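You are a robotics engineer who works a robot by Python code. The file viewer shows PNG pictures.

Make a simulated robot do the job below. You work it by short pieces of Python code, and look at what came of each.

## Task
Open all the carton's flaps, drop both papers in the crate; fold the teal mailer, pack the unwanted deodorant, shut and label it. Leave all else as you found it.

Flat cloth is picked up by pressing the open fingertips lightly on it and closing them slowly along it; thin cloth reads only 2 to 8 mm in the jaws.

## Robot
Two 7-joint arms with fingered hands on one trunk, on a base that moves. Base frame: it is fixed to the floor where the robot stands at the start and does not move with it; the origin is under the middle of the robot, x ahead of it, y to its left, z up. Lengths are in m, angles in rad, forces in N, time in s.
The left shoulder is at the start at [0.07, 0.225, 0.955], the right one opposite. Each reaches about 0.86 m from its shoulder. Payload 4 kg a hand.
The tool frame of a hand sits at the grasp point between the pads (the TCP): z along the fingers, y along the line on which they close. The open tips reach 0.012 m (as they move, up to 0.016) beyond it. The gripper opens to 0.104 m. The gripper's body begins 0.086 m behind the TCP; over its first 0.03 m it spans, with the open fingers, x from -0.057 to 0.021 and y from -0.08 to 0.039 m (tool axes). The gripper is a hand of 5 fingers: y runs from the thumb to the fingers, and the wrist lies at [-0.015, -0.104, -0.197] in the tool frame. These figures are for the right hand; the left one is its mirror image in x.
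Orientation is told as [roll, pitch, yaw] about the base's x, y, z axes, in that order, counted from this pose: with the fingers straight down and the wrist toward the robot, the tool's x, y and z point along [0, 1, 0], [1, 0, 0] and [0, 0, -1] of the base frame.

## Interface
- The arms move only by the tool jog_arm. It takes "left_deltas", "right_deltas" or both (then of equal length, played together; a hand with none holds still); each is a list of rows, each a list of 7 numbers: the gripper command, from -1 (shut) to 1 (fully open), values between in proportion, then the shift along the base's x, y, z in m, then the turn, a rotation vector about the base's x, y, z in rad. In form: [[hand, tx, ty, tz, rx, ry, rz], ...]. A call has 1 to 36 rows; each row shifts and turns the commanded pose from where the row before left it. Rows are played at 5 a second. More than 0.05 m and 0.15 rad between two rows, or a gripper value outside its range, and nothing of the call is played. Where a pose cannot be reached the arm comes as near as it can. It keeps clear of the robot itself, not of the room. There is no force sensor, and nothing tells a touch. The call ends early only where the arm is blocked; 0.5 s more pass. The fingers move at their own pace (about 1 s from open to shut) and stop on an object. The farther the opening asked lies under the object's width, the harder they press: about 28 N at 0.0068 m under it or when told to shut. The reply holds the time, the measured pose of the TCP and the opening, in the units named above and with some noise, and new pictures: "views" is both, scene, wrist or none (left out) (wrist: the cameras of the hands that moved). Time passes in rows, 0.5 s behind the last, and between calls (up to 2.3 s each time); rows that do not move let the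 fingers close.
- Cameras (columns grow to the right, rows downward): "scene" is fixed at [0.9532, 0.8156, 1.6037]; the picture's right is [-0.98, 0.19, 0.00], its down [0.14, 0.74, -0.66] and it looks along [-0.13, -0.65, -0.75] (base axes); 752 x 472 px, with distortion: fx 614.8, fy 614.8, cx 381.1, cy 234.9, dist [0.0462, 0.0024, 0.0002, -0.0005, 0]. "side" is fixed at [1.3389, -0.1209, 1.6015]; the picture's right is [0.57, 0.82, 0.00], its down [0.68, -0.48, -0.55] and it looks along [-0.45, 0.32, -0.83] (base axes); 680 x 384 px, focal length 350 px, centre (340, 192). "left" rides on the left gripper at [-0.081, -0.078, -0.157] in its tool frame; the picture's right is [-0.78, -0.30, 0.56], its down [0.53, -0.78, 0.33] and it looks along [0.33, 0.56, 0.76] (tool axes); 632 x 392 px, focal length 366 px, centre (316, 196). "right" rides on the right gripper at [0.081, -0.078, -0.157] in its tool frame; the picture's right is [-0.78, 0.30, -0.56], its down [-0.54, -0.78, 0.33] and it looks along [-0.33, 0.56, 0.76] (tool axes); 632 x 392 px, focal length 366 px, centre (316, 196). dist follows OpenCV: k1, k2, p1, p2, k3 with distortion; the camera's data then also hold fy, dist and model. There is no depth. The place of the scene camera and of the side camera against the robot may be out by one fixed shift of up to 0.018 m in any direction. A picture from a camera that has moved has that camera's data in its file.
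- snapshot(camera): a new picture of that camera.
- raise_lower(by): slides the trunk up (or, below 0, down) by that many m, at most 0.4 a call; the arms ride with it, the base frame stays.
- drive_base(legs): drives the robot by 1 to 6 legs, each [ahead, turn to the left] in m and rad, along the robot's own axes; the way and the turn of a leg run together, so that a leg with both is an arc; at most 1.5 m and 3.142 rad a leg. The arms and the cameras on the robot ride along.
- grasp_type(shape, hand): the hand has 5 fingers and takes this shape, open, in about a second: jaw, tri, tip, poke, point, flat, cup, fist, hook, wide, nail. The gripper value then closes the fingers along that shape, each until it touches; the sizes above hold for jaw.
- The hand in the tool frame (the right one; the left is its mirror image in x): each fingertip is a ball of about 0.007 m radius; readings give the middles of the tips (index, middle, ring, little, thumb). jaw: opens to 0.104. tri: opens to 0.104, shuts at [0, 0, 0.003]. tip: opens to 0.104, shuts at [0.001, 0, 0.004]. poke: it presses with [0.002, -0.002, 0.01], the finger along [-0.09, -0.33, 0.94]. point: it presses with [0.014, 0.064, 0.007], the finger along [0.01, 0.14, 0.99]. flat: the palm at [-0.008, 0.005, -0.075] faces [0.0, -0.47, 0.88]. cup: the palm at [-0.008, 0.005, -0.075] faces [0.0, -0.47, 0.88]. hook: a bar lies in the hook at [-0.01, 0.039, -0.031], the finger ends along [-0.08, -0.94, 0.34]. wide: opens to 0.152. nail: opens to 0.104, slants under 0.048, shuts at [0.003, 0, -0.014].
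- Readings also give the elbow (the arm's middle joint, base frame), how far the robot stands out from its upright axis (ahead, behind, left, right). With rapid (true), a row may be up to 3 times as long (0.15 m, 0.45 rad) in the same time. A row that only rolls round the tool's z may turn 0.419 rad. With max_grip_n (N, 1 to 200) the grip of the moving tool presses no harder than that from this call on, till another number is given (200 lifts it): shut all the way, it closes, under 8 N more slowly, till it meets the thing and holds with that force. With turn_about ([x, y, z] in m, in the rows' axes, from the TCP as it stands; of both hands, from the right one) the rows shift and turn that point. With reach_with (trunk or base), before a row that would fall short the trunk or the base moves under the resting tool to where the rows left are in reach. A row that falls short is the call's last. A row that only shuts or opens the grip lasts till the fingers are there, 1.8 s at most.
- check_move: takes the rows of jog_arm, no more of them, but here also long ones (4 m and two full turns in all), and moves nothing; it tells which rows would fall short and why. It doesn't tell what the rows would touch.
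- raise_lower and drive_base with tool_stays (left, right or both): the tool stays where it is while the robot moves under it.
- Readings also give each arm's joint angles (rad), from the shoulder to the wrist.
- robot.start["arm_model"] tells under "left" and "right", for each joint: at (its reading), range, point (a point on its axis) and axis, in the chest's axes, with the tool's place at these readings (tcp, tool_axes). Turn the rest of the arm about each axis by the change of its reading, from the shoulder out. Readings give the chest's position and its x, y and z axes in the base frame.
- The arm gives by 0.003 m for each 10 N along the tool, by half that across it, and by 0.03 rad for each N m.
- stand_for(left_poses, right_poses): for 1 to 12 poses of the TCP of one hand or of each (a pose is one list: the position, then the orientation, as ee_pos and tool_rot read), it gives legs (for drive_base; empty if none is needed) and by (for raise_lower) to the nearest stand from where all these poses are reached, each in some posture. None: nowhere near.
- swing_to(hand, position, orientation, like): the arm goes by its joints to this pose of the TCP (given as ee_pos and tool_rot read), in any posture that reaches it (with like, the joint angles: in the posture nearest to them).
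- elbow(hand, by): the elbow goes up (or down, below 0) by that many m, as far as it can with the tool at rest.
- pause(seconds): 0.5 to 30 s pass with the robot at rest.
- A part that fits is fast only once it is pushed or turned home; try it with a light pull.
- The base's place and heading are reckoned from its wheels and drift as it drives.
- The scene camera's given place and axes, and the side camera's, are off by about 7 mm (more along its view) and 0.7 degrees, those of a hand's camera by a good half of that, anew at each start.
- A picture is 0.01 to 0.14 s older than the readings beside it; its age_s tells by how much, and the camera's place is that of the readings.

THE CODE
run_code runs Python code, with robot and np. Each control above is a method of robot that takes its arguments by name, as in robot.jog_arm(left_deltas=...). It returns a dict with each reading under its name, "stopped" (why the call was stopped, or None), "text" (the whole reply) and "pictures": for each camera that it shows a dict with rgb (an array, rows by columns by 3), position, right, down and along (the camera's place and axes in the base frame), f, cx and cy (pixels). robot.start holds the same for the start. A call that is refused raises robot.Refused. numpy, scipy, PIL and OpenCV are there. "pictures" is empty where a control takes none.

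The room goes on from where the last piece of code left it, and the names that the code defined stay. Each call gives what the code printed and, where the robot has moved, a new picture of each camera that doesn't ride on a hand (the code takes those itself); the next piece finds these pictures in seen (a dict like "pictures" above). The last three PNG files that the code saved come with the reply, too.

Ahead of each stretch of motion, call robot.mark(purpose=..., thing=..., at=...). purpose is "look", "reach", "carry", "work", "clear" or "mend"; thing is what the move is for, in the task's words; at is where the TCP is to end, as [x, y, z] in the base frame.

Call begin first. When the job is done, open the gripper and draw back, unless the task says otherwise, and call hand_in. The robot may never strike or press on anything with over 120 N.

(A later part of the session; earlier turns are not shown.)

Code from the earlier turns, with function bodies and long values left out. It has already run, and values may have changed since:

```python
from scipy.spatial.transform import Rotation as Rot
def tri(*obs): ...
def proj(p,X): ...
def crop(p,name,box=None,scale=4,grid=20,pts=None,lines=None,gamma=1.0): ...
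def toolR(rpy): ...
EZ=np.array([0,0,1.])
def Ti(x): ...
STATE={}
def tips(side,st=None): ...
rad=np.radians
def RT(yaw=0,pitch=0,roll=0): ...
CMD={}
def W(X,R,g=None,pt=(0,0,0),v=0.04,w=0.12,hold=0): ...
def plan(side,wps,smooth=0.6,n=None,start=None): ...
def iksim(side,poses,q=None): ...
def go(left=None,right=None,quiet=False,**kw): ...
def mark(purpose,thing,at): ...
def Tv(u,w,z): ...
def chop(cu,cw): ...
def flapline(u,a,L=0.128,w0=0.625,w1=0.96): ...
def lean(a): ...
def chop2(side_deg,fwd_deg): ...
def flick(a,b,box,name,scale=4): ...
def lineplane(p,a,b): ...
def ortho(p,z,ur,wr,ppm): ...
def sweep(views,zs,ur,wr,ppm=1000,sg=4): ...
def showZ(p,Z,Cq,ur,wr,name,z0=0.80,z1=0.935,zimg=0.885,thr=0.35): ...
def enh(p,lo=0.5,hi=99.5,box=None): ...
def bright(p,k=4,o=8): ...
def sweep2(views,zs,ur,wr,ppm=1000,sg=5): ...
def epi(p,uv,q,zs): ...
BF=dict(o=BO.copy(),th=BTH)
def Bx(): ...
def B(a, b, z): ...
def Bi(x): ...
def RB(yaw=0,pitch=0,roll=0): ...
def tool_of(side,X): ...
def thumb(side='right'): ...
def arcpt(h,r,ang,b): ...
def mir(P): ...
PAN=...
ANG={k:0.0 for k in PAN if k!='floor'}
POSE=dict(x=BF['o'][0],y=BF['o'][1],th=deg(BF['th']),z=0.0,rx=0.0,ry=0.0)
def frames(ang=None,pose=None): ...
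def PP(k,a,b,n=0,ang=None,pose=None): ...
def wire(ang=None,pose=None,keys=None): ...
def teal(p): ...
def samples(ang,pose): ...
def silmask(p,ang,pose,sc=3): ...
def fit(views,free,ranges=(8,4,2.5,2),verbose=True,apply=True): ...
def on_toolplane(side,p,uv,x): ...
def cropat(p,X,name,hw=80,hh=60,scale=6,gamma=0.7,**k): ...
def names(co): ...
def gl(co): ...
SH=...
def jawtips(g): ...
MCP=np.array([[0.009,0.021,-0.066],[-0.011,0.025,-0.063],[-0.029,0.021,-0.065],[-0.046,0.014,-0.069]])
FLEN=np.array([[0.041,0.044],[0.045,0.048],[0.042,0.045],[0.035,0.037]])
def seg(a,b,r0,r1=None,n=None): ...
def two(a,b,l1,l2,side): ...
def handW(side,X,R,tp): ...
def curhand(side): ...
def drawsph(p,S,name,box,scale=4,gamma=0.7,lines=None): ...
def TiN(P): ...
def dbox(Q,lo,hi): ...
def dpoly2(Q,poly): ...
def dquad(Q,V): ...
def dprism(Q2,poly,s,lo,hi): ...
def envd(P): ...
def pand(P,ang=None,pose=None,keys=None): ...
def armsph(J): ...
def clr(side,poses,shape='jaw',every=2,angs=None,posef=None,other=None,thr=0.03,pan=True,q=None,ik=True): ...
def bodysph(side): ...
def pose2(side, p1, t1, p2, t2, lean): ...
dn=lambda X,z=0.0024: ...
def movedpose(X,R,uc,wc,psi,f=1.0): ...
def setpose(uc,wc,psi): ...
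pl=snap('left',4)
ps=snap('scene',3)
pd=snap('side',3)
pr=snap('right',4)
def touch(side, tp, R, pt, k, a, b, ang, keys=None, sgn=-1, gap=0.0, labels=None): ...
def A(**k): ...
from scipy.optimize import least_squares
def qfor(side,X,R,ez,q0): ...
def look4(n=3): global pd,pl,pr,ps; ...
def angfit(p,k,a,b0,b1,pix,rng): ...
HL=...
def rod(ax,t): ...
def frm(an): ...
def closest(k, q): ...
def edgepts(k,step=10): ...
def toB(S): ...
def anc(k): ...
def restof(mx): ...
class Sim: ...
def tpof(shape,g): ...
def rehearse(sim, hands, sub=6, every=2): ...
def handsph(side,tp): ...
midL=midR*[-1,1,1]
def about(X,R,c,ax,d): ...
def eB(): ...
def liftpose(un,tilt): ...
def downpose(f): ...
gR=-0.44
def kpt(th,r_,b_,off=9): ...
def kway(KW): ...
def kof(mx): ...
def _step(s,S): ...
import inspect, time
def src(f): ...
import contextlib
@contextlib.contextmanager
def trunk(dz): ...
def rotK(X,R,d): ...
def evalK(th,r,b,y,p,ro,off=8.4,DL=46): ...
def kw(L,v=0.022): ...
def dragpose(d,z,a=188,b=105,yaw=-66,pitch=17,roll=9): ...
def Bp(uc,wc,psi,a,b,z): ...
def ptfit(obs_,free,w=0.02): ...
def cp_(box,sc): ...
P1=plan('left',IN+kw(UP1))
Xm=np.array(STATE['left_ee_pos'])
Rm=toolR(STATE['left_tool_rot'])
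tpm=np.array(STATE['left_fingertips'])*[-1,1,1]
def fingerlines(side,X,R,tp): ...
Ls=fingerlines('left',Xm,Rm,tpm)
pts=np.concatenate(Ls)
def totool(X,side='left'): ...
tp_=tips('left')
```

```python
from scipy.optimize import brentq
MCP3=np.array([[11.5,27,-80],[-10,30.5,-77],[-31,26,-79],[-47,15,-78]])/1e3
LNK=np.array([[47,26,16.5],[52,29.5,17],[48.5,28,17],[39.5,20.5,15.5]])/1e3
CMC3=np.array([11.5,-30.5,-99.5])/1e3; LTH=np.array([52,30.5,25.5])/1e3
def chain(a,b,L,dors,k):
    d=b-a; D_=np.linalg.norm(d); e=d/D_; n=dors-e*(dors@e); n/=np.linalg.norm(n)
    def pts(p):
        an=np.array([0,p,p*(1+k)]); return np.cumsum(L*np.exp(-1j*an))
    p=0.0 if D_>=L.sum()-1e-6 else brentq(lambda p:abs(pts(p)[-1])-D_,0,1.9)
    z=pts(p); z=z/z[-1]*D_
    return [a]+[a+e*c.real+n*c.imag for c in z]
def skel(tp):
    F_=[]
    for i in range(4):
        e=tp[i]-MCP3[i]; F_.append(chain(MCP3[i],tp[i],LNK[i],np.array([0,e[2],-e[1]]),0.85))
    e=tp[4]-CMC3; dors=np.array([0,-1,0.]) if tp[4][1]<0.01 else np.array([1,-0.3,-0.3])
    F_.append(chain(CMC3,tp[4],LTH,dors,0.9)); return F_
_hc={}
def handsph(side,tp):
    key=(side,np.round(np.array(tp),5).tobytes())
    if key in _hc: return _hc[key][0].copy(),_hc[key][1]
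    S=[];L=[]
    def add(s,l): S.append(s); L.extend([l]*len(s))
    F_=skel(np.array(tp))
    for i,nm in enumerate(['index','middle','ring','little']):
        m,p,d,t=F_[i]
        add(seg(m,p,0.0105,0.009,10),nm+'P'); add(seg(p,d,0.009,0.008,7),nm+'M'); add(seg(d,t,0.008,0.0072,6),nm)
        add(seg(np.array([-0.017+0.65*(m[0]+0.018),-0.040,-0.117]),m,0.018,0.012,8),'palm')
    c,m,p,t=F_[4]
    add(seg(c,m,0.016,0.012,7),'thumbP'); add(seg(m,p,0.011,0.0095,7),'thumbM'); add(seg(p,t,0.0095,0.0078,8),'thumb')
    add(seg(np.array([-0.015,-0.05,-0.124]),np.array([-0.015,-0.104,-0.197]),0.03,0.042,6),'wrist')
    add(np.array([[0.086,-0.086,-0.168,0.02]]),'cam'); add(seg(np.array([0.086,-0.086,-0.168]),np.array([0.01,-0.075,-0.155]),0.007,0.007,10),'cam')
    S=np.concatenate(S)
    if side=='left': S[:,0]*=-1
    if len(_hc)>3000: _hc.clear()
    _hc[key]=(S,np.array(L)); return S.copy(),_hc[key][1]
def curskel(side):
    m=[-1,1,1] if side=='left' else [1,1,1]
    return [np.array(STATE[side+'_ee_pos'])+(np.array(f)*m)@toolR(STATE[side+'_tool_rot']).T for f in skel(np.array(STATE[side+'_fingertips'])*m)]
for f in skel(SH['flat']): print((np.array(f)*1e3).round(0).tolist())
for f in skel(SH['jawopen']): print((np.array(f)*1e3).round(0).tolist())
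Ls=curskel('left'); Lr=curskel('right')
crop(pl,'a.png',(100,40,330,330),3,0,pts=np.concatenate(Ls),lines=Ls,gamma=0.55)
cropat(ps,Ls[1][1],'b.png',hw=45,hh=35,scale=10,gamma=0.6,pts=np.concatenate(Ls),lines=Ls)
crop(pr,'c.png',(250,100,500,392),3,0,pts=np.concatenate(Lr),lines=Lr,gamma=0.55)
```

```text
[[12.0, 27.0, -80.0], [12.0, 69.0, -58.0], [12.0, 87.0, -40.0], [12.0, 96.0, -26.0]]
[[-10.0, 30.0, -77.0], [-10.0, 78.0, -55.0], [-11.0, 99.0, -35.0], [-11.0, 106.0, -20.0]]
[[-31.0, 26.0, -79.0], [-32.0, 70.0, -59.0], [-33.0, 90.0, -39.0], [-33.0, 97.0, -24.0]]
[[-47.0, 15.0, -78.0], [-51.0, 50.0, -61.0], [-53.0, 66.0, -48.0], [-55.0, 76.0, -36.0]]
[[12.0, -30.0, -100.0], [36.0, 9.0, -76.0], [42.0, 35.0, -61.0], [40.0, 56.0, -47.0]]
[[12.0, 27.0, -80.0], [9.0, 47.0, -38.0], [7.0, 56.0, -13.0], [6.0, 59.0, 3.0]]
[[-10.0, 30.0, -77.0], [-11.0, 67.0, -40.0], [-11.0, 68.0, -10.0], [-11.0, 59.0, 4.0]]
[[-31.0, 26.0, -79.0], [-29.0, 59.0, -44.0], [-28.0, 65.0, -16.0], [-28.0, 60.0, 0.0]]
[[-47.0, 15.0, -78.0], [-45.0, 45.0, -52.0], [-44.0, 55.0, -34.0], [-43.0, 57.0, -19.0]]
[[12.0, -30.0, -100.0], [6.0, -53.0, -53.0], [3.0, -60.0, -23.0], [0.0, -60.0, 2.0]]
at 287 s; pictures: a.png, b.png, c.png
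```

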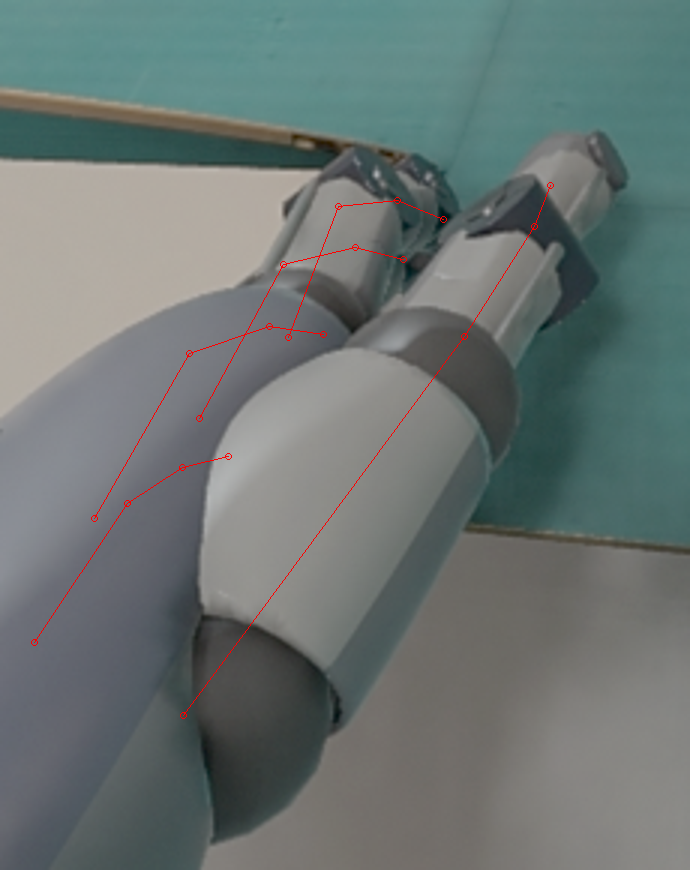

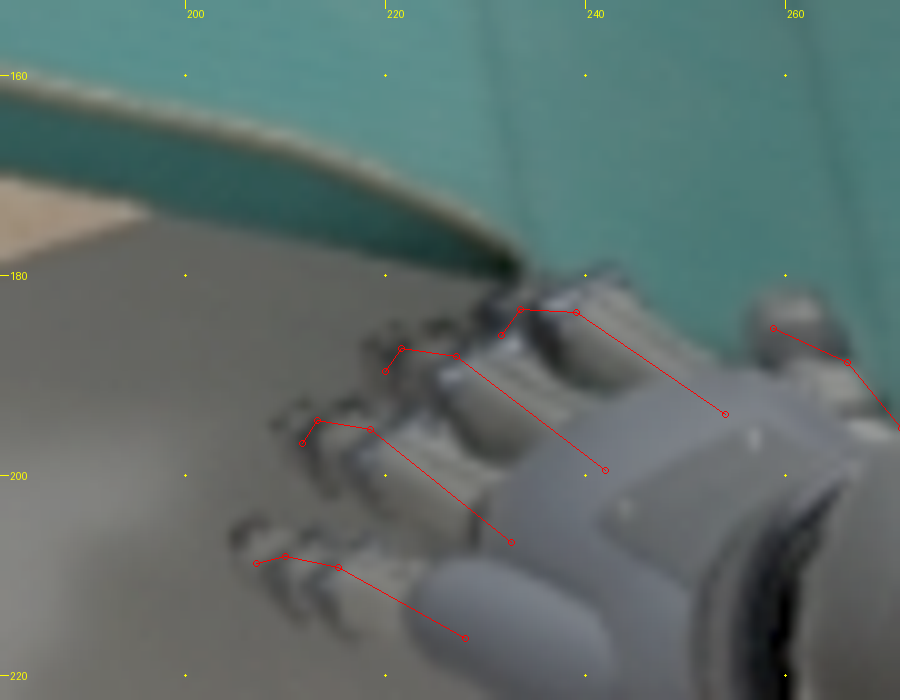

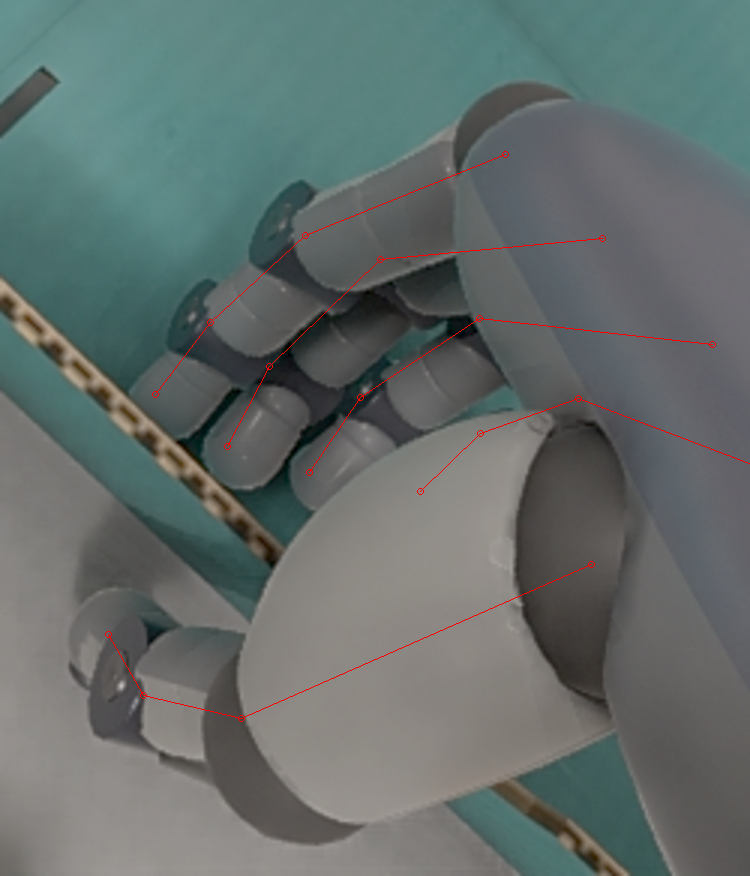

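```python
LNK[1]=np.array([51,29,17])/1e3; MCP3[1]=np.array([-10,31.3,-76.5])/1e3; _hc.clear()
NOWP=dict(POSE); NOWA=dict(ANG); NOWBF=dict(BF)
def flatpose(uc,wc,psi): 
    POSE.update(z=0,rx=0,ry=0); setpose(uc,wc,psi)
def restore():
    POSE.update(NOWP); ANG.update(NOWA); BF.update(NOWBF)
flatpose(0.3577,0.0565,-6.7); ANG.update(K=7,lid=-3,DL=27,KL=0,L1=0,R1=0)
sim=Sim(A(),['K','lid','DL','KL'],['K','lid','DL','KL','tuck'],mu=0.3)
res=rehearse(sim,[('left',P1,'flat')],every=1)
print('--- new')
flatpose(0.46,0.09,58); ANG.update(K=11,lid=-3,DL=30)
hold=[(B(-58,44,16),RB(12,2.5,5),gR)]
IN=[W(B(182,150,10),RB(-116,-24,0),pt=midL,v=0.025),W(B(180,110,9.5),RB(-118,-25,0),pt=midL,v=0.02),W(B(177,66,9.5),RB(-120,-25,0),pt=midL,v=0.016)]
UP=[(30,96,86,-120,-25,0,26),(45,92,86,-120,-23,0,19),(62,87,87,-120,-18,0,13),(80,82,88,-118,-12,0,9),(100,78,90,-114,-6,0,9),(120,76,90,-110,0,0,9),(140,74,90,-108,2,0,9)]
st=(B(182,170,12)-RB(-116,-24,0)@midL,RB(-116,-24,0),1.0)
P2=plan('left',IN+kw(UP),start=st)
sim=Sim(A(),['K','lid','DL','KL'],['K','lid','DL','KL','tuck'],mu=0.3)
res=rehearse(sim,[('left',P2,'flat'),('right',hold,'jaw')],every=1)
q0,J=qfor('left',st[0],st[1],1.13,STATE['left_joint angles']); print(q0.round(2),Ti(J[3]).round(3))
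clr('left',P2,'flat',every=2,angs=res,thr=0.04,q=q0)
restore()
```

```text
0 K 7 lid -3 DL 27 KL 0 | F [0 0 0] 
1 K 7 lid -3 DL 27 KL 0 | F [0 0 0] 
2 K 7 lid -3 DL 27 KL 0 | F [0 0 0] 
3 K 7 lid -3 DL 27 KL 0 | F [0 0 0] 
4 K 7 lid -3 DL 27 KL 0 | F [0 0 0] 
5 K 8 lid -3 DL 29 KL 0 | F [0 0 0] DL/Lindex 0
6 K 13 lid 1 DL 41 KL 0 | F [ 0 -2  1] DL/LindexM 2
7 K 19 lid 3 DL 48 KL 0 | F [-1 -4  2] DL/LindexP 1, DL/LindexM 3
8 K 27 lid 10 DL 45 KL -0 | F [  4 -19   3] K/Lthumb 3, lid/LindexM 1, DL/LindexP 5, DL/LindexM 10, DL/Lthumb 7, KL/Lthumb 3
9 K 34 lid 15 DL 34 KL 0 | F [ 18 -21  13] K/Lthumb 3, lid/LindexP 3, lid/LindexM 3, DL/LindexP 14, DL/LindexM 4, DL/Lthumb 27
10 K 44 lid 12 DL 29 KL 0 | F [10  3 12] DL/LindexP 11, DL/LindexM 2, DL/Lthumb 19
11 K 51 lid 11 DL 26 KL 0 | F [1 1 4] DL/LindexP 5, DL/LindexM 2, DL/Lthumb 6
12 K 53 lid 10 DL 25 KL 0 | F [0 0 3] DL/LindexP 4, DL/LindexM 2, DL/Lthumb 4
rest {'K': 23, 'lid': 3, 'DL': 27, 'KL': 0}
--- new
0 K 11 lid -3 DL 30 KL 0 | F [0 0 0] 
1 K 11 lid -3 DL 30 KL 0 | F [0 0 0] 
2 K 11 lid -3 DL 30 KL 0 | F [0 0 0] 
3 K 11 lid -3 DL 30 KL 0 | F [0 0 0] 
4 K 14 lid 1 DL 30 KL 0 | F [0 0 0] 
5 K 16 lid 1 DL 30 KL 0 | F [0 0 0] lid/LmiddleM 0, DL/LmiddleM 0
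6 K 19 lid 2 DL 30 KL 0 | F [ 0 -1  1] lid/LindexM 1, DL/LindexM 1
7 K 27 lid 4 DL 30 KL 0 | F [-1  0  2] lid/LindexM 1, DL/LindexM 1
8 K 37 lid 5 DL 30 KL 0 | F [-1  0  2] lid/LindexM 2, lid/Lindex 1
9 K 50 lid 5 DL 30 KL 0 | F [-2  0  2] lid/LindexM 1, lid/Lindex 1
10 K 63 lid 4 DL 30 KL 0 | F [-3  0  2] lid/Lindex 3
11 K 78 lid 3 DL 30 KL 0 | F [-4  1  1] lid/Lindex 4
12 K 94 lid 2 DL 30 KL 0 | F [-5  1  0] lid/Lindex 5
13 K 110 lid 2 DL 30 KL 0 | F [-5  0 -1] lid/Lindex 5
14 K 126 lid 2 DL 30 KL 0 | F [-5  0 -2] lid/Lindex 6
15 K 137 lid -12 DL 30 KL 0 | F [-12   0  -2] lid/Lindex 17, lid/Rpalm 6
16 K 139 lid -17 DL 30 KL 0 | F [-15   0  -1] lid/Lindex 22, lid/Rpalm 8
rest {'K': 73, 'lid': 0, 'DL': 30, 'KL': 0}
[ 1.17  0.48 -2.56  1.63  2.16  0.88 -0.65] [0.339 0.702 1.109]
0 [0.359 0.403 0.701] q [ 1.17  0.47 -2.56  1.63  2.17  0.87 -0.65] | table/middle 5, guide/cam 3, cflapN/arm 40
2 [0.39  0.384 0.698] q [ 1.18  0.42 -2.54  1.52  2.13  0.8  -0.56] | table/ring 3, guide/cam 35, cflapN/arm 18
4 [0.421 0.364 0.697] q [ 1.18  0.37 -2.52  1.39  2.06  0.72 -0.44] | table/ring 2, cflapN/arm -3, lid/middleM 0, DL/middleM 0
6 [0.446 0.351 0.703] q [ 1.2   0.34 -2.51  1.31  1.99  0.66 -0.34] | cflapN/arm -9, lid/indexM -0, DL/indexM -0
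8 [0.442 0.34  0.739] q [ 1.32  0.36 -2.51  1.46  2.16  0.61 -0.48] | cflapN/arm 17, lid/indexM -0, DL/indexM 0
10 [0.419 0.316 0.772] q [ 1.46  0.29 -2.52  1.63  2.56  0.57 -0.75] | lid/index -0, DL/indexM 2
12 [0.385 0.285 0.791] q [ 1.52  0.2  -2.52  1.69  2.82  0.56 -0.84] IKERR 0.031 | K/index 4, lid/index -1, DL/indexM 6
14 [0.353 0.251 0.791] q [ 1.5   0.12 -2.52  1.63  2.82  0.49 -0.7 ] IKERR 0.082 | K/index 1, lid/index -1
16 [0.343 0.239 0.783] q [ 1.47  0.09 -2.52  1.59  2.82  0.47 -0.66] IKERR 0.092 | K/index 2, lid/index -2
at 287 s; pictures: none, as the robot has not moved
```

```python
def minclr(side,poses,shape,q=None,skip=('table',)):
    out=iksim(side,poses,q); best={}; err=max(o[2] for o in out)
    for (X,R,g),o in zip(poses,out):
        S,L=handW(side,X,R,tpof(shape,g)); A_=armsph(o[1]); S=np.r_[S,A_]; L=np.r_[L,['arm']*len(A_)]
        for k,d in envd(S[:,:3]).items():
            if k in skip: continue
            d=d-S[:,3]; j=d.argmin()
            if k not in best or d[j]<best[k][0]: best[k]=(d[j],str(L[j]))
    return err,{k:(round(v[0]*1e3),v[1]) for k,v in best.items() if v[0]<0.04},out
def blankclr():
    Wl=np.concatenate([np.linspace(a,b,8) for w_ in wire() for a,b in zip(w_[:-1],w_[1:])]); D=envd(Wl)
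    return {k:round(float(v.min()*1e3)) for k,v in D.items() if k!='table' and v.min()<0.05}
def kpath(h0=-120,p0=-25):
    st=(B(184,160,14)-RB(h0+8,p0+5,0)@midL,RB(h0+8,p0+5,0),1.0)
    IN=[W(B(181,115,9.5),RB(h0+2,p0,0),pt=midL,v=0.02),W(B(177,66,9.5),RB(h0,p0,0),pt=midL,v=0.016)]
    UP=[(30,96,86,h0,p0,0,26),(45,92,86,h0,p0+2,0,19),(62,87,87,h0,-18,0,13),(80,82,88,h0+2,-12,0,9),(100,78,90,h0+4,-6,0,9),(120,76,90,-110,0,0,9),(140,74,90,-108,2,0,9)]
    return st,plan('left',IN+kw(UP),start=st)
cur=(np.array(STATE['left_ee_pos']),toolR(STATE['left_tool_rot']),1.0)
for psi,uc in ((25,0.37),(25,0.385),(35,0.385),(35,0.40),(35,0.42),(45,0.41),(45,0.43),(45,0.45),(55,0.44),(55,0.47)):
    for h0 in (-112,-120):
        flatpose(uc,0.06,psi); ANG.update(K=11,lid=-3,DL=30)
        st,P2=kpath(h0); P0a=plan('left',[W(st[0],st[1])],start=cur)
        e,b,o=minclr('left',P0a+P2,'flat')
        print(psi,uc,h0,'err %.3f'%e,b,'blank',blankclr())
restore()
```

```text
25 0.37 -112 err 0.000 {'guide': (-23, 'arm'), 'cflapR': (5, 'wrist'), 'cflapN': (-33, 'arm')} blank {'disp': 32}
25 0.37 -120 err 0.009 {'guide': (-11, 'arm'), 'carton': (39, 'wrist'), 'cflapR': (-15, 'arm'), 'cflapN': (-40, 'arm')} blank {'disp': 32}
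25 0.385 -112 err 0.000 {'guide': (-19, 'arm'), 'cflapR': (-6, 'wrist'), 'cflapN': (-36, 'arm')} blank {'disp': 47}
25 0.385 -120 err 0.019 {'guide': (-6, 'arm'), 'carton': (30, 'wrist'), 'cflapR': (-24, 'arm'), 'cflapN': (-46, 'arm')} blank {'disp': 47}
35 0.385 -112 err 0.000 {'guide': (-9, 'arm'), 'cflapN': (-27, 'arm')} blank {'disp': 8}
35 0.385 -120 err 0.000 {'guide': (-37, 'arm'), 'cflapR': (19, 'wrist'), 'cflapN': (-20, 'arm')} blank {'disp': 8}
35 0.4 -112 err 0.000 {'guide': (22, 'arm'), 'cflapR': (38, 'wrist'), 'cflapN': (-33, 'arm')} blank {'disp': 20}
35 0.4 -120 err 0.000 {'guide': (-32, 'arm'), 'cflapR': (5, 'wrist'), 'cflapN': (-27, 'arm')} blank {'disp': 20}
35 0.42 -112 err 0.000 {'guide': (-42, 'arm'), 'cflapR': (19, 'wrist'), 'cflapN': (-21, 'arm')} blank {'disp': 39}
35 0.42 -120 err 0.000 {'guide': (-25, 'arm'), 'cflapR': (-12, 'wrist'), 'cflapN': (-31, 'arm')} blank {'disp': 39}
45 0.41 -112 err 0.000 {'guide': (-70, 'arm'), 'cflapN': (0, 'arm')} blank {'disp': 0}
45 0.41 -120 err 0.000 {'guide': (-37, 'arm'), 'cflapN': (-23, 'arm')} blank {'disp': 0}
45 0.43 -112 err 0.000 {'guide': (-74, 'arm'), 'cflapN': (-13, 'arm')} blank {'disp': 20}
45 0.43 -120 err 0.000 {'guide': (-22, 'arm'), 'cflapN': (-33, 'arm')} blank {'disp': 20}
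45 0.45 -112 err 0.000 {'guide': (-58, 'arm'), 'cflapN': (-21, 'arm')} blank {'disp': 40}
45 0.45 -120 err 0.000 {'guide': (0, 'arm'), 'cflapR': (26, 'wrist'), 'cflapN': (-36, 'arm')} blank {'disp': 40}
55 0.44 -112 err 0.000 {'guide': (-79, 'arm'), 'cflapN': (26, 'arm')} blank {'disp': 11}
55 0.44 -120 err 0.000 {'guide': (-75, 'arm'), 'cflapN': (8, 'arm')} blank {'disp': 11}
55 0.47 -112 err 0.000 {'guide': (-77, 'arm'), 'cflapN': (24, 'arm')} blank {'disp': 41}
55 0.47 -120 err 0.000 {'guide': (-73, 'arm'), 'cflapN': (-12, 'arm')} blank {'disp': 41}
at 287 s; pictures: none, as the robot has not moved
```

```python
import io
def quiet(f,*a,**k):
    b=io.StringIO()
    with contextlib.redirect_stdout(b): r=f(*a,**k)
    return r,b.getvalue()
def kpath(h0=-120,p0=-25,a0=177,b0=72,ro=0,offs=(24,18,13)):
    st=(B(a0+8,150,16)-RB(h0+12,p0+5,ro)@midL,RB(h0+12,p0+5,ro),1.0)
    IN=[W(B(a0+4,115,9.5),RB(h0+4,p0,ro),pt=midL,v=0.02),W(B(a0,b0,9.5),RB(h0,p0,ro),pt=midL,v=0.016)]
    UP=[(30,94,88,h0,p0,ro,offs[0]),(45,90,88,h0,p0,ro,offs[1]),(62,86,88,h0,p0,0,offs[2]),(80,82,88,h0,-10,0,9),(100,78,90,h0+2,-5,0,9)]
    return st,plan('left',IN+kw(UP),start=st)
flatpose(0.42,0.06,40); ANG.update(K=11,lid=-3,DL=30)
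for h0,p0,a0 in ((-120,-12,177),(-110,-12,188),(-110,-18,188),(-130,-8,168),(-100,-15,198)):
    st,P2=kpath(h0,p0,a0,76)
    sim=Sim(A(),['K','lid','DL','KL'],['K','lid','DL','KL','tuck'],mu=0.3)
    print(h0,p0); res=rehearse(sim,[('left',P2,'flat')],every=1)
restore()
```

```text
-120 -12
0 K 11 lid -3 DL 30 KL 5 | F [0 0 0] 
1 K 11 lid -3 DL 30 KL 5 | F [0 0 0] 
2 K 11 lid 0 DL 30 KL 5 | F [0 0 0] 
3 K 14 lid 1 DL 31 KL 5 | F [0 0 0] DL/LmiddleM 0
4 K 19 lid 3 DL 30 KL 5 | F [ 0 -1  1] lid/LmiddleM 0, DL/LmiddleM 1
5 K 25 lid 4 DL 30 KL 5 | F [-1 -1  2] lid/LindexM 1, DL/LindexM 1
6 K 34 lid 6 DL 30 KL 5 | F [-1 -1  2] lid/LindexM 1, DL/LindexM 1
7 K 45 lid 6 DL 30 KL 5 | F [-2  0  2] lid/LindexM 2, DL/LindexM 1
8 K 57 lid 5 DL 30 KL 5 | F [-2  0  2] lid/LindexM 1, lid/Lindex 1
9 K 71 lid 3 DL 30 KL 5 | F [-4  0  2] lid/Lindex 4
10 K 86 lid 3 DL 30 KL 5 | F [-4  0  1] lid/Lindex 4
11 K 97 lid 3 DL 30 KL 5 | F [-5  1  0] lid/Lindex 5
12 K 99 lid 3 DL 30 KL 5 | F [-5  1  0] lid/Lindex 5
rest {'K': 48, 'lid': 0, 'DL': 30, 'KL': 5}
-110 -12
0 K 11 lid -3 DL 30 KL 5 | F [0 0 0] 
1 K 11 lid -3 DL 30 KL 5 | F [0 0 0] 
2 K 11 lid 0 DL 30 KL 5 | F [0 0 0] 
3 K 13 lid 1 DL 32 KL 5 | F [0 0 0] 
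4 K 17 lid 2 DL 30 KL 5 | F [ 0 -1  1] DL/LmiddleM 1
5 K 24 lid 4 DL 30 KL 5 | F [-1 -2  1] lid/LindexM 1, DL/LindexM 1
6 K 35 lid 6 DL 30 KL 5 | F [-1 -2  2] lid/LindexM 2, DL/LindexM 2
7 K 46 lid 6 DL 30 KL 5 | F [-2  0  2] lid/LindexM 1, DL/LindexM 1
8 K 58 lid 6 DL 30 KL 5 | F [-2  0  2] lid/LindexM 2, DL/LindexM 1
9 K 71 lid 5 DL 30 KL 5 | F [-3  0  1] lid/LindexM 1, lid/Lindex 3
10 K 86 lid 3 DL 30 KL 5 | F [-4  0  1] lid/Lindex 4
11 K 97 lid 3 DL 30 KL 5 | F [-5  1  0] lid/Lindex 5
12 K 99 lid 3 DL 30 KL 5 | F [-5  1  0] lid/Lindex 5
rest {'K': 48, 'lid': 0, 'DL': 30, 'KL': 5}
-110 -18
0 K 11 lid -3 DL 30 KL 5 | F [0 0 0] 
1 K 11 lid -3 DL 30 KL 5 | F [0 0 0] 
2 K 11 lid -3 DL 30 KL 5 | F [0 0 0] 
3 K 12 lid 0 DL 30 KL 5 | F [0 0 0] 
4 K 16 lid 2 DL 30 KL 5 | F [ 0 -1  1] lid/LmiddleM 0, DL/LmiddleM 0
5 K 23 lid 3 DL 30 KL 5 | F [-1 -1  1] lid/LindexM 1, DL/LindexM 1
6 K 33 lid 5 DL 30 KL 5 | F [-1 -1  2] lid/LindexM 1, DL/LindexM 1
7 K 45 lid 6 DL 30 KL 5 | F [-2 -1  2] lid/LindexM 1, DL/LindexM 1
8 K 58 lid 5 DL 30 KL 5 | F [-2  0  2] lid/LindexM 2, lid/Lindex 1
9 K 71 lid 4 DL 30 KL 5 | F [-3  0  2] lid/LindexM 1, lid/Lindex 3
10 K 86 lid 3 DL 30 KL 5 | F [-4  0  1] lid/Lindex 4
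11 K 97 lid 3 DL 30 KL 5 | F [-5  1  0] lid/Lindex 5
12 K 99 lid 3 DL 30 KL 5 | F [-5  1  0] lid/Lindex 5
rest {'K': 48, 'lid': 0, 'DL': 30, 'KL': 5}
-130 -8
0 K 11 lid -3 DL 30 KL 5 | F [0 0 0] 
1 K 12 lid 0 DL 31 KL 5 | F [0 0 0] 
2 K 14 lid 1 DL 32 KL 5 | F [0 0 0] 
3 K 17 lid 2 DL 32 KL 5 | F [ 0 -1  1] DL/LringP 0, DL/LringM 0
4 K 22 lid 3 DL 30 KL 5 | F [-1 -1  1] lid/LmiddleP 0, lid/LmiddleM 0, DL/LmiddleP 0, DL/LmiddleM 0
5 K 26 lid 4 DL 30 KL 5 | F [-1 -2  2] lid/LindexM 1, DL/LindexM 1
6 K 33 lid 6 DL 30 KL 5 | F [-1 -1  2] lid/LindexM 1, DL/LindexM 1
7 K 44 lid 6 DL 30 KL 5 | F [-2  0  2] lid/LindexM 2, DL/LindexM 1
8 K 56 lid 5 DL 30 KL 5 | F [-2  0  2] lid/LindexM 1, lid/Lindex 1
9 K 71 lid 3 DL 30 KL 5 | F [-4  0  2] lid/Lindex 4
10 K 86 lid 3 DL 30 KL 5 | F [-4  0  1] lid/Lindex 4
11 K 97 lid 3 DL 30 KL 5 | F [-5  1  0] lid/Lindex 5
12 K 99 lid 3 DL 30 KL 5 | F [-5  1  0] lid/Lindex 5
rest {'K': 48, 'lid': 0, 'DL': 30, 'KL': 5}
-100 -15
0 K 11 lid -3 DL 30 KL 5 | F [0 0 0] 
1 K 11 lid -3 DL 30 KL 5 | F [0 0 0] 
2 K 11 lid -3 DL 30 KL 5 | F [0 0 0] 
3 K 12 lid 0 DL 30 KL 5 | F [0 0 0] 
4 K 16 lid 1 DL 30 KL 5 | F [ 0 -1  1] DL/LindexM 0, DL/Lindex 0
5 K 24 lid 3 DL 30 KL 5 | F [-1 -1  1] lid/LindexM 1, DL/LindexM 1
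6 K 35 lid 5 DL 30 KL 5 | F [-2 -1  2] lid/LindexM 1, DL/LindexM 1
7 K 47 lid 5 DL 30 KL 5 | F [-2 -1  2] lid/LindexM 1, DL/LindexM 1
8 K 59 lid 5 DL 33 KL 5 | F [-2 -1  2] lid/LindexM 1, DL/LindexM 1, DL/Lthumb 1
9 K 72 lid 5 DL 39 KL 5 | F [-3 -1  2] lid/LindexM 2, DL/LindexM 1, DL/Lthumb 1
10 K 86 lid 3 DL 40 KL 5 | F [-4 -1  1] lid/Lindex 3, DL/Lthumb 2
11 K 97 lid 3 DL 37 KL 5 | F [-5  0  0] lid/Lindex 4, DL/Lthumb 1
12 K 99 lid 3 DL 36 KL 5 | F [-5  0  0] lid/Lindex 4, DL/Lthumb 1
rest {'K': 48, 'lid': 0, 'DL': 30, 'KL': 5}
at 287 s; pictures: none, as the robot has not moved
```

```python
def kfull(h0=-112,p0=-13,a0=185,b0=75):
    st,P=kpath(h0,p0,a0,b0)
    return st,P+plan('left',kw([(120,76,90,-108,0,0,9),(145,74,88,-106,2,0,9)]),start=P[-1])
out=[]
for dz in (0,0.05):
  with trunk(dz):
    for psi,uc in ((30,0.385),(35,0.40),(40,0.415),(45,0.43),(45,0.45),(50,0.44),(50,0.46),(55,0.46),(55,0.48),(62,0.48)):
        flatpose(uc,0.06,psi); ANG.update(K=11,lid=-3,DL=30)
        st,P2=kfull(); P0a=plan('left',[W(st[0],st[1])],start=cur)
        e,b,o=minclr('left',P0a+P2,'flat'); s='%.2f %d %.3f nat err %.3f %s ez %.2f|'%(dz,psi,uc,e,b,o[len(P0a)][1][3][2])
        best=None
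        for ez in (1.08,1.11,1.14,1.17):
            q0,J=qfor('left',st[0],st[1],ez+dz*0.5,o[len(P0a)][0])
            e2,b2,o2=minclr('left',P2[::2],'flat',q0); m=min([v[0] for v in b2.values()]+[40])-e2*1e4
            if best is None or m>best[0]: best=(m,round(J[3][2],3),b2)
        print(s,'best',round(best[0]),best[1:],blankclr())
restore()
```

```text
0.00 30 0.385 nat err 0.000 {'cflapR': (7, 'wrist'), 'cflapN': (-2, 'arm')} ez 1.08| best 6 (np.float64(1.11), {'cflapR': (13, 'wrist'), 'cflapN': (7, 'arm')}) {'disp': 29}
0.00 35 0.400 nat err 0.000 {'guide': (26, 'arm'), 'cflapR': (25, 'wrist'), 'cflapN': (-7, 'arm')} ez 1.05| best -1 (np.float64(1.11), {'cflapR': (32, 'wrist'), 'cflapN': (0, 'arm')}) {'disp': 20}
0.00 40 0.415 nat err 0.000 {'guide': (-1, 'arm'), 'cflapN': (-8, 'arm')} ez 1.03| best 6 (np.float64(1.17), {'cflapN': (8, 'arm')}) {'disp': 18}
0.00 45 0.430 nat err 0.000 {'guide': (-27, 'arm'), 'cflapN': (-4, 'arm')} ez 1.01| best 17 (np.float64(1.17), {'cflapN': (18, 'arm')}) {'disp': 20}
0.00 45 0.450 nat err 0.000 {'guide': (-13, 'arm'), 'cflapN': (-10, 'arm')} ez 1.02| best 12 (np.float64(1.17), {'cflapN': (14, 'arm')}) {'disp': 40}
0.00 50 0.440 nat err 0.000 {'guide': (-51, 'arm'), 'cflapN': (8, 'arm')} ez 0.99| best 32 (np.float64(1.169), {'cflapN': (34, 'arm')}) {'disp': 20}
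0.00 50 0.460 nat err 0.000 {'guide': (-43, 'arm'), 'cflapN': (-1, 'arm')} ez 1.00| best 26 (np.float64(1.17), {'cflapN': (27, 'arm')}) {'disp': 40}
0.00 55 0.460 nat err 0.000 {'guide': (-61, 'arm'), 'cflapN': (20, 'arm')} ez 0.97| best 38 (np.float64(1.17), {}) {'disp': 31}
0.00 55 0.480 nat err 0.000 {'guide': (-61, 'arm'), 'cflapN': (10, 'arm')} ez 0.98| best 38 (np.float64(1.17), {}) {}
0.00 62 0.480 nat err 0.000 {'guide': (-80, 'arm'), 'cflapN': (37, 'arm')} ez 0.96| best 33 (np.float64(1.11), {'guide': (34, 'wrist')}) {'disp': 41}
0.05 30 0.385 nat err 0.000 {'cflapR': (7, 'wrist'), 'cflapN': (8, 'arm')} ez 1.11| best 11 (np.float64(1.133), {'cflapR': (13, 'wrist'), 'cflapN': (14, 'arm')}) {'disp': 29}
0.05 35 0.400 nat err 0.000 {'guide': (32, 'arm'), 'cflapR': (25, 'wrist'), 'cflapN': (2, 'arm')} ez 1.07| best 6 (np.float64(1.104), {'cflapR': (32, 'wrist'), 'cflapN': (8, 'arm')}) {'disp': 20}
0.05 40 0.415 nat err 0.000 {'guide': (-6, 'arm'), 'cflapN': (2, 'arm')} ez 1.05| best 5 (np.float64(1.163), {'cflapN': (6, 'arm')}) {'disp': 18}
0.05 45 0.430 nat err 0.000 {'guide': (-50, 'arm'), 'cflapN': (9, 'arm')} ez 1.02| best 24 (np.float64(1.185), {'cflapN': (26, 'arm')}) {'disp': 20}
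0.05 45 0.450 nat err 0.000 {'guide': (-25, 'arm'), 'cflapN': (5, 'arm')} ez 1.04| best 8 (np.float64(1.165), {'cflapN': (10, 'arm')}) {'disp': 40}
0.05 50 0.440 nat err 0.000 {'guide': (-62, 'arm'), 'cflapN': (20, 'arm')} ez 1.01| best 38 (np.float64(1.179), {'cflapN': (40, 'arm')}) {'disp': 20}
0.05 50 0.460 nat err 0.000 {'guide': (-63, 'arm'), 'cflapN': (12, 'arm')} ez 1.01| best 33 (np.float64(1.183), {'cflapN': (34, 'arm')}) {'disp': 40}
0.05 55 0.460 nat err 0.000 {'guide': (-67, 'arm'), 'cflapN': (33, 'arm')} ez 1.00| best 38 (np.float64(1.175), {}) {'disp': 31}
0.05 55 0.480 nat err 0.000 {'guide': (-64, 'arm'), 'cflapN': (23, 'arm')} ez 1.01| best 39 (np.float64(1.18), {}) {}
0.05 62 0.480 nat err 0.000 {'guide': (-69, 'arm')} ez 0.98| best 32 (np.float64(1.135), {'guide': (34, 'wrist')}) {'disp': 41}
at 287 s; pictures: none, as the robot has not moved
```

```python
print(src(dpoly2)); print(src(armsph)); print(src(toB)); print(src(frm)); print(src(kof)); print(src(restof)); print(HL)
WRT={'left':np.array([0.0149,-0.1045,-0.1972]),'right':np.array([-0.0149,-0.1045,-0.1972])}
def shoulder(side): return iksim(side,[(np.array(STATE[side+'_ee_pos']),toolR(STATE[side+'_tool_rot']),1)])[0][1][1]
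TIPR=np.array([7.2,7.2,7.2,7.2,7.8])/1e3; FN=['index','middle','ring','little','thumb']
def mir(side): return np.array([-1,1,1.]) if side=='left' else np.array([1,1,1.])
def Rzy(z,y):
    z=np.array(z,float); z/=np.linalg.norm(z); y=np.array(y,float); y-=z*(y@z); y/=np.linalg.norm(y); return np.c_[np.cross(y,z),y,z]
def Bv(a,b,z): return B(a*1000,b*1000,z*1000)-B(0,0,0)
def pdist(P,Fr,keys):
    D=[]
    for k in keys:
        Rk,ok=Fr[k]; q=(P-ok)@Rk
        d2=np.maximum(dpoly2(q[:,:2]*1000,PAN[k][3]),0)/1000
        D.append(np.hypot(d2,q[:,2])-0.0012)
    return np.array(D)
class Knot:
    # contact: (panel,finger,side of panel,a,b); second contact optional; R,g initial
    def __init__(s,ang,con,R,g,con2=None,wab=(0.15,0.3),wR=3.0,wg=3.0,gap=0.0,pose=None,other=None):
        s.ang=ang; s.con=con; s.con2=con2; s.R0=R; s.g0=g; s.wab=wab; s.wR=wR; s.wg=wg; s.gap=gap; s.pose=pose; s.other=other
        s.v=np.array([0,0,0,g,con[3],con[4]],float); s.Fr=frames(ang,pose)
    def get(s,side,shape,v=None):
        v=s.v if v is None else v; R=Rot.from_rotvec(v[:3]).as_matrix()@s.R0; g=float(np.clip(v[3],-1,1)); tp=tpof(shape,g)
        k,f,sg=s.con[:3]; Rk,ok=s.Fr[k]; Pc=ok+Rk@np.array([v[4]/1e3,v[5]/1e3,sg*(TIPR[f]+0.0012+s.gap)])
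        return Pc-R@(tp[f]*mir(side)),R,g,tp
def optpath(side,shape,KN,keys,other=None,marg=0.005,sm=25.,sweeps=3,reach=0.615,envm=0.03,show=True,first=None,last=None,wc=2.0):
    sh=shoulder(side)
    def parts(kn,v):
        X,R,g,tp=kn.get(side,shape,v); S,L=handW(side,X,R,tp); D=pdist(S[:,:3],kn.Fr,keys)-S[:,3]; M=np.full(D.shape,marg)
        for c in (kn.con,kn.con2):
            if c is None: continue
            fs=[4] if c[1]==4 else [0,1,2,3]
            for f in fs:
                dt=np.linalg.norm(S[:,:3]-(X+R@(tp[f]*mir(side))),axis=1)
                for kk in [c[0]]+[x for x in keys if x in COPL.get(c[0],())]:
                    j=keys.index(kk); M[j]=np.minimum(M[j],np.clip((dt-0.004)*0.2,0,marg)+min(kn.gap,0)-0.0003)
        E=envd(S[:,:3]); et=E.pop('table')-S[:,3]; ee=np.min(list(E.values()),0)-S[:,3]
        O=kn.other if kn.other is not None else other
        eo=(np.linalg.norm(S[:,None,:3]-O[None,:,:3],axis=2)-O[None,:,3]).min(1)-S[:,3] if O is not None else np.ones(len(S))
        return X,R,g,tp,S,L,D,M,et,ee,eo,E
    def res(i,v):
        kn=KN[i]; X,R,g,tp,S,L,D,M,et,ee,eo,E=parts(kn,v); big=np.isin(L,['wrist','cam','palm'])
        r=[np.maximum(M-D,0).max(0)*1e3*wc,np.maximum(np.where(big,0.015,0.002)-et,0)*1e3,np.maximum(envm-ee,0)*500,np.maximum(0.02-eo,0)*700,
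           [max(np.linalg.norm(X+R@WRT[side]-sh)-reach,0)*1500],v[:3]*kn.wR,[(v[3]-kn.g0)*kn.wg,max(abs(v[3])-1,0)*200,(v[4]-kn.con[3])*kn.wab[0],(v[5]-kn.con[4])*kn.wab[1]]]
        if kn.con2:
            k,f,sg,a,b,wa,wb=kn.con2; Rk,ok=kn.Fr[k]; q=(X+R@(tp[f]*mir(side))-ok)@Rk*1e3
            r.append([(q[2]-sg*(TIPR[f]*1e3+1.2))*3,(q[0]-a)*wa,(q[1]-b)*wb])
        for j in (i-1,i+1):
            if 0<=j<len(KN): Xj,Rj,gj,_=KN[j].get(side,shape)
            elif j<0 and first is not None: Xj,Rj,gj=first
            elif j==len(KN) and last is not None: Xj,Rj,gj=last
            else: continue
            r+=[Rot.from_matrix(R@Rj.T).as_rotvec()*sm,(X-Xj)*sm*4,[(g-gj)*sm*0.2]]
        return np.concatenate([np.ravel(x) for x in r])
    for sw in range(sweeps):
        for i in (range(len(KN)) if sw%2==0 else range(len(KN)-1,-1,-1)):
            KN[i].v=least_squares(lambda v:res(i,v),KN[i].v,x_scale=[.1,.1,.1,.2,10,10],diff_step=None,max_nfev=12).x
    out=[]
    for kn in KN:
        X,R,g,tp,S,L,D,M,et,ee,eo,E=parts(kn,kn.v); out.append((X,R,g))
        if show:
            Dm=np.where(M<marg,9,D); j=np.unravel_index(Dm.argmin(),D.shape); j2=np.unravel_index((D-M).argmin(),D.shape); Rb=np.array([Bv(1,0,0),Bv(0,1,0),EZ])@R
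            print({k:round(float(kn.ang[k])) for k in show} if not isinstance(show,bool) else '','ab',kn.v[4:].round(0),'g %.2f'%g,'z',Rb[:,2].round(2),'y',Rb[:,1].round(2),'| %s/%s %.0f'%(keys[j[0]],L[j[1]],Dm[j]*1e3),'%s/%s %.1f'%(keys[j2[0]],L[j2[1]],D[j2]*1e3),'tab %.0f env %.0f oth %.0f'%(et.min()*1e3,ee.min()*1e3,eo.min()*1e3),'reach %.3f'%np.linalg.norm(X+R@WRT[side]-sh),'wr',Ti(X+R@WRT[side]).round(2))
    return out
COPL={'lid':('K',),'K':('lid',),'L3':('L2',),'R3':('R2',),'L1':('L2',),'R1':('R2',)}
flatpose(0.37,0.08,18); ANG.update(K=11,lid=-3,DL=30,KL=0)
hold=[(B(-58,44,16),RB(12,2.5,5),gR)]; OR=handW('right',*hold[0][:2],jawtips(gR))[0]
Rs=Rzy(Bv(0.25,-0.83,-0.5),-EZ); KN=[]
for th,ld,r,gap in ((12,-3,105,0.001),(30,3,105,0),(50,3,103,0),(70,3,100,0),(90,3,96,0),(110,3,90,0),(130,0,82,0),(146,-24,76,0)):
    R=Rot.from_rotvec(-Bv(0,1,0)*rad((th-12)*0.72)).as_matrix()@Rs
    KN.append(Knot(A(K=th,lid=ld),('lid',0,-1,74+r,90),R,-0.2,gap=gap))
t0=time.time(); PY=optpath('left','jaw',KN,['floor','F','FL','K','KL','L1','L3','lid','DL'],other=OR,show=['K']); print(time.time()-t0)
restore()
```

```text
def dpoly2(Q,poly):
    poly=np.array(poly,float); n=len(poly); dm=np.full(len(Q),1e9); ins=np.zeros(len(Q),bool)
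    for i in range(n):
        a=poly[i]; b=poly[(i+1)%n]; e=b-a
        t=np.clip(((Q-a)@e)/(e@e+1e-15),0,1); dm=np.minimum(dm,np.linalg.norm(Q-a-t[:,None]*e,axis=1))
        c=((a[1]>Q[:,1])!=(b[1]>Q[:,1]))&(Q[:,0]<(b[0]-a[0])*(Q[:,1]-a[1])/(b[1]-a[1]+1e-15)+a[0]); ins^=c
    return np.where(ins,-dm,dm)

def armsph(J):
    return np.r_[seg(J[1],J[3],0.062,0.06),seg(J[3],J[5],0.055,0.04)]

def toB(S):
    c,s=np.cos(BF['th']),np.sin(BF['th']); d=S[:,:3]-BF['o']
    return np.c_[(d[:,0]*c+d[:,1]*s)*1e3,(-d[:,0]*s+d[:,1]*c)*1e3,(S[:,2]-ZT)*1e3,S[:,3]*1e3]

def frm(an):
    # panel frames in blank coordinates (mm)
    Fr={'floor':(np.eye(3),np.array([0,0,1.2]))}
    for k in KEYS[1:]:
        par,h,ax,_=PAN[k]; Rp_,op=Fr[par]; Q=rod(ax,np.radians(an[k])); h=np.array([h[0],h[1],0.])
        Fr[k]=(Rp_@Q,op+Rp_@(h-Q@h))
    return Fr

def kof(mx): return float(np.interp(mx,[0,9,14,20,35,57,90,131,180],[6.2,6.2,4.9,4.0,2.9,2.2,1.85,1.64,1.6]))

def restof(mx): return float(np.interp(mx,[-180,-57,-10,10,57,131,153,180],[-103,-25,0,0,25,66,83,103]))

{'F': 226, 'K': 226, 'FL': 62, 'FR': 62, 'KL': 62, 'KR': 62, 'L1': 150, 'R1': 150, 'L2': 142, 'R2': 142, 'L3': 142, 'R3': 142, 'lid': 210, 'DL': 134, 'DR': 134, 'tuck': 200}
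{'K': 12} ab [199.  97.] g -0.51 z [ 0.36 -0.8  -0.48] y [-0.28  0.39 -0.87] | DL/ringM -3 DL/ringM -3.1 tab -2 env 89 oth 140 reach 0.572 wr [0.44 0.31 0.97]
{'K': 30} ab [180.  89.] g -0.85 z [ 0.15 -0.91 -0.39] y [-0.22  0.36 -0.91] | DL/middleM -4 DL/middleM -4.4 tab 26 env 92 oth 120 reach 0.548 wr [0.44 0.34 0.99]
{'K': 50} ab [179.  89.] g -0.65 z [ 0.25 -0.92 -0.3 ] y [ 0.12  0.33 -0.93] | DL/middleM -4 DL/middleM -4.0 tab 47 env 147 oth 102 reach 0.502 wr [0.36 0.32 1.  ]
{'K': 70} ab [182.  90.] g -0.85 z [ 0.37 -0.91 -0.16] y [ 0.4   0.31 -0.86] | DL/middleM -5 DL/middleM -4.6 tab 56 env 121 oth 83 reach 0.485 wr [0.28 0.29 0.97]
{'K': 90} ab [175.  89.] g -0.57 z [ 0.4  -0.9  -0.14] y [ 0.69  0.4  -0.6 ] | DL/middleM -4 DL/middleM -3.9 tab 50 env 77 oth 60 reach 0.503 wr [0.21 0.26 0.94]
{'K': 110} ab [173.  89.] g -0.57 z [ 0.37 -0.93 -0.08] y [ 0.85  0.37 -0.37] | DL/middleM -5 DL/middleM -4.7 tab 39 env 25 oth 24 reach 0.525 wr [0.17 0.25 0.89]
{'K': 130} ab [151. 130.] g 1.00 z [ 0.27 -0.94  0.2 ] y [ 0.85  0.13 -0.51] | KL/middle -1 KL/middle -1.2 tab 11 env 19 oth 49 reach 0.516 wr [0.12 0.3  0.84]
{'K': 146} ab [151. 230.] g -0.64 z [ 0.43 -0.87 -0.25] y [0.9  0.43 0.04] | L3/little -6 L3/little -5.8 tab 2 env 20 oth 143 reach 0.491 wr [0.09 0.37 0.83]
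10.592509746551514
at 287 s; pictures: none, as the robot has not moved
```

```python
def run_sim(sim,hands,anchor=(-35,40)):
    mz=[0]; orig=sim.step
    log=[]
    def st(S):
        orig(S); M=0; Ft=np.zeros(3)
        for k,k2,j,P_,f in sim.out:
            if k2 is None and j<NL: M+=((P_[0]-anchor[0])*f[1]-(P_[1]-anchor[1])*f[0])/1e3; Ft+=f
        log.append((M,*Ft))
    NL=len(handsph('left',SH['flat'])[0]); sim.step=st
    res,txt=quiet(rehearse,sim,hands); return res,np.array(log),txt
for psi,uc,wc in ((15,0.345,0.055),(20,0.355,0.055),(25,0.365,0.055),(30,0.38,0.055)):
    for h0,p0,a0 in ((-105,-5,192),(-105,-12,192),(-115,-3,180),(-115,-9,180)):
        flatpose(uc,wc,psi); ANG.update(K=11,lid=-3,DL=30,KL=0)
        st,P2=kpath(h0,p0,a0,84,offs=(24,19,14)); P0a=plan('left',[W(st[0],st[1])],start=cur)
        e,b,o=minclr('left',P0a+P2,'flat'); s=''
        if psi==15:
            sim=Sim(A(),['K','lid','DL','KL'],['K','lid','DL','KL'],mu=0.35); res,lg,txt=run_sim(sim,[('left',P2,'flat')]); s='Mz min %.2f DLmax %.0f K %.0f'%(lg[:,0].min(),max(r_['DL'] for r_ in res),res[-1]['K'])
        print(psi,h0,p0,'err %.3f'%e,b,blankclr(),s)
restore()
```

```text
15 -105 -5 err 0.000 {'cflapR': (10, 'wrist'), 'cflapN': (38, 'arm')} {'disp': 32} Mz min -0.45 DLmax 35 K 99
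15 -105 -12 err 0.000 {'guide': (29, 'arm'), 'cflapR': (-4, 'wrist'), 'cflapN': (7, 'arm')} {'disp': 32} Mz min -0.40 DLmax 34 K 99
15 -115 -3 err 0.000 {'cflapR': (11, 'wrist')} {'disp': 32} Mz min -0.44 DLmax 34 K 99
15 -115 -9 err 0.000 {'cflapR': (-14, 'wrist'), 'cflapN': (23, 'arm')} {'disp': 32} Mz min -0.40 DLmax 33 K 99
20 -105 -5 err 0.000 {'cflapR': (17, 'wrist'), 'cflapN': (37, 'arm')} {'disp': 29} 
20 -105 -12 err 0.000 {'guide': (33, 'arm'), 'cflapR': (7, 'wrist'), 'cflapN': (2, 'arm')} {'disp': 29} 
20 -115 -3 err 0.000 {'cflapR': (10, 'wrist')} {'disp': 29} 
20 -115 -9 err 0.000 {'guide': (39, 'arm'), 'cflapR': (-10, 'wrist'), 'cflapN': (15, 'arm')} {'disp': 29} 
25 -105 -5 err 0.000 {'cflapR': (31, 'wrist'), 'cflapN': (38, 'arm')} {'disp': 27} 
25 -105 -12 err 0.000 {'cflapR': (23, 'wrist'), 'cflapN': (7, 'arm')} {'disp': 27} 
25 -115 -3 err 0.000 {'cflapR': (15, 'wrist'), 'cflapN': (40, 'arm')} {'disp': 27} 
25 -115 -9 err 0.000 {'cflapR': (-1, 'wrist'), 'cflapN': (11, 'arm')} {'disp': 27} 
30 -105 -5 err 0.000 {'cflapN': (30, 'arm')} {'disp': 22} 
30 -105 -12 err 0.000 {'guide': (25, 'arm'), 'cflapN': (1, 'arm')} {'disp': 22} 
30 -115 -3 err 0.000 {'cflapR': (23, 'wrist')} {'disp': 22} 
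30 -115 -9 err 0.000 {'cflapR': (10, 'wrist'), 'cflapN': (11, 'arm')} {'disp': 22}
at 287 s; pictures: none, as the robot has not moved
```

```python
NP=(0.374,0.062,27)
flatpose(0.3688,0.0519,-11.7)
Rnow=CMD['right'][1]
hd=np.degrees(np.arctan2((Rnow@[0,1,0])@Bv(0,1,0),(Rnow@[0,1,0])@Bv(1,0,0))); print('rel heading',hd)
PL=plan('left',[W(B(165,150,52),RB(-58,-8,0),pt=midL,v=0.02),W(Bp(*NP,205,205,34),RT(27-92,0,0),pt=midL,v=0.035)])
PR0=[tuple(CMD['right'])]*2
PR1=plan('right',[W(B(-77,42,18),RB(15,2,2),g=gR,v=0.012),W(B(-76,42,21),RB(15,0,0),g=-0.9,v=0.008,hold=2)],smooth=0.3)
PR1+=[(PR1[-1][0],PR1[-1][1],-1.0)]*2
X1=PR1[-1][0]; X2=Bp(*NP,-76,42,21)
PR2=plan('right',[W(X1+0.3*(X2-X1)+0.012*EZ,RT(-11.7+15+12,1,0),v=0.02,w=0.09),W(X1+0.7*(X2-X1)+0.012*EZ,RT(-11.7+15+28,1,0),v=0.02,w=0.09),W(X2,RT(27+15,0,0),v=0.012,w=0.08)],start=PR1[-1])
PR3=[(X2+0.001*EZ,RT(27+15,0,0),-0.7),(X2+0.002*EZ,RT(27+15,0,0),-0.36)]
PR=PR0+PR1+PR2+PR3
print(len(PL),len(PR1),len(PR2))
print(minclr('left',PL,'flat')[:2],minclr('right',PR,'jaw')[:2])
mark('mend','teal mailer blank',X2)
r=go(left=PL,right=PR)
flatpose(*NP); ANG.update(K=10,lid=-3,DL=30,KL=0,L1=1,R1=0,F=83)
look4()
crop(ps,'a.png',(60,60,420,330),3,0,lines=wire(),gamma=0.7)
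crop(pl,'c.png',None,1.6,0,lines=wire(),gamma=0.7)
```

```text
rel heading 15.02223935613653
11 7 11
(np.float64(0.0001212427478050267), {'cflapN': (27, 'arm')}) (np.float64(0.00018154163078099554), {})
left at T [0.4099 0.4299 0.7647] err mm [ 0.7  0.4 -0.1] rot err [ 0.004  0.    -0.008] gap 0.0961 elbow [0.3   0.79  1.113] q [1.031, 0.792, -1.766, 1.738, 0.787, -0.478, 0.393]
right at T [0.2848 0.0648 0.7701] err mm [-2.3 -0.8 -2.9] rot err [ 0.006  0.004 -0.006] gap 0.033 elbow [-0.002 -0.131  1.153] q [0.93, 1.169, -1.681, 1.785, 1.445, -0.34, -0.454]
t 293.1 chest z 1.2419
at 293 s; pictures: scene, side, a.png, c.png
```

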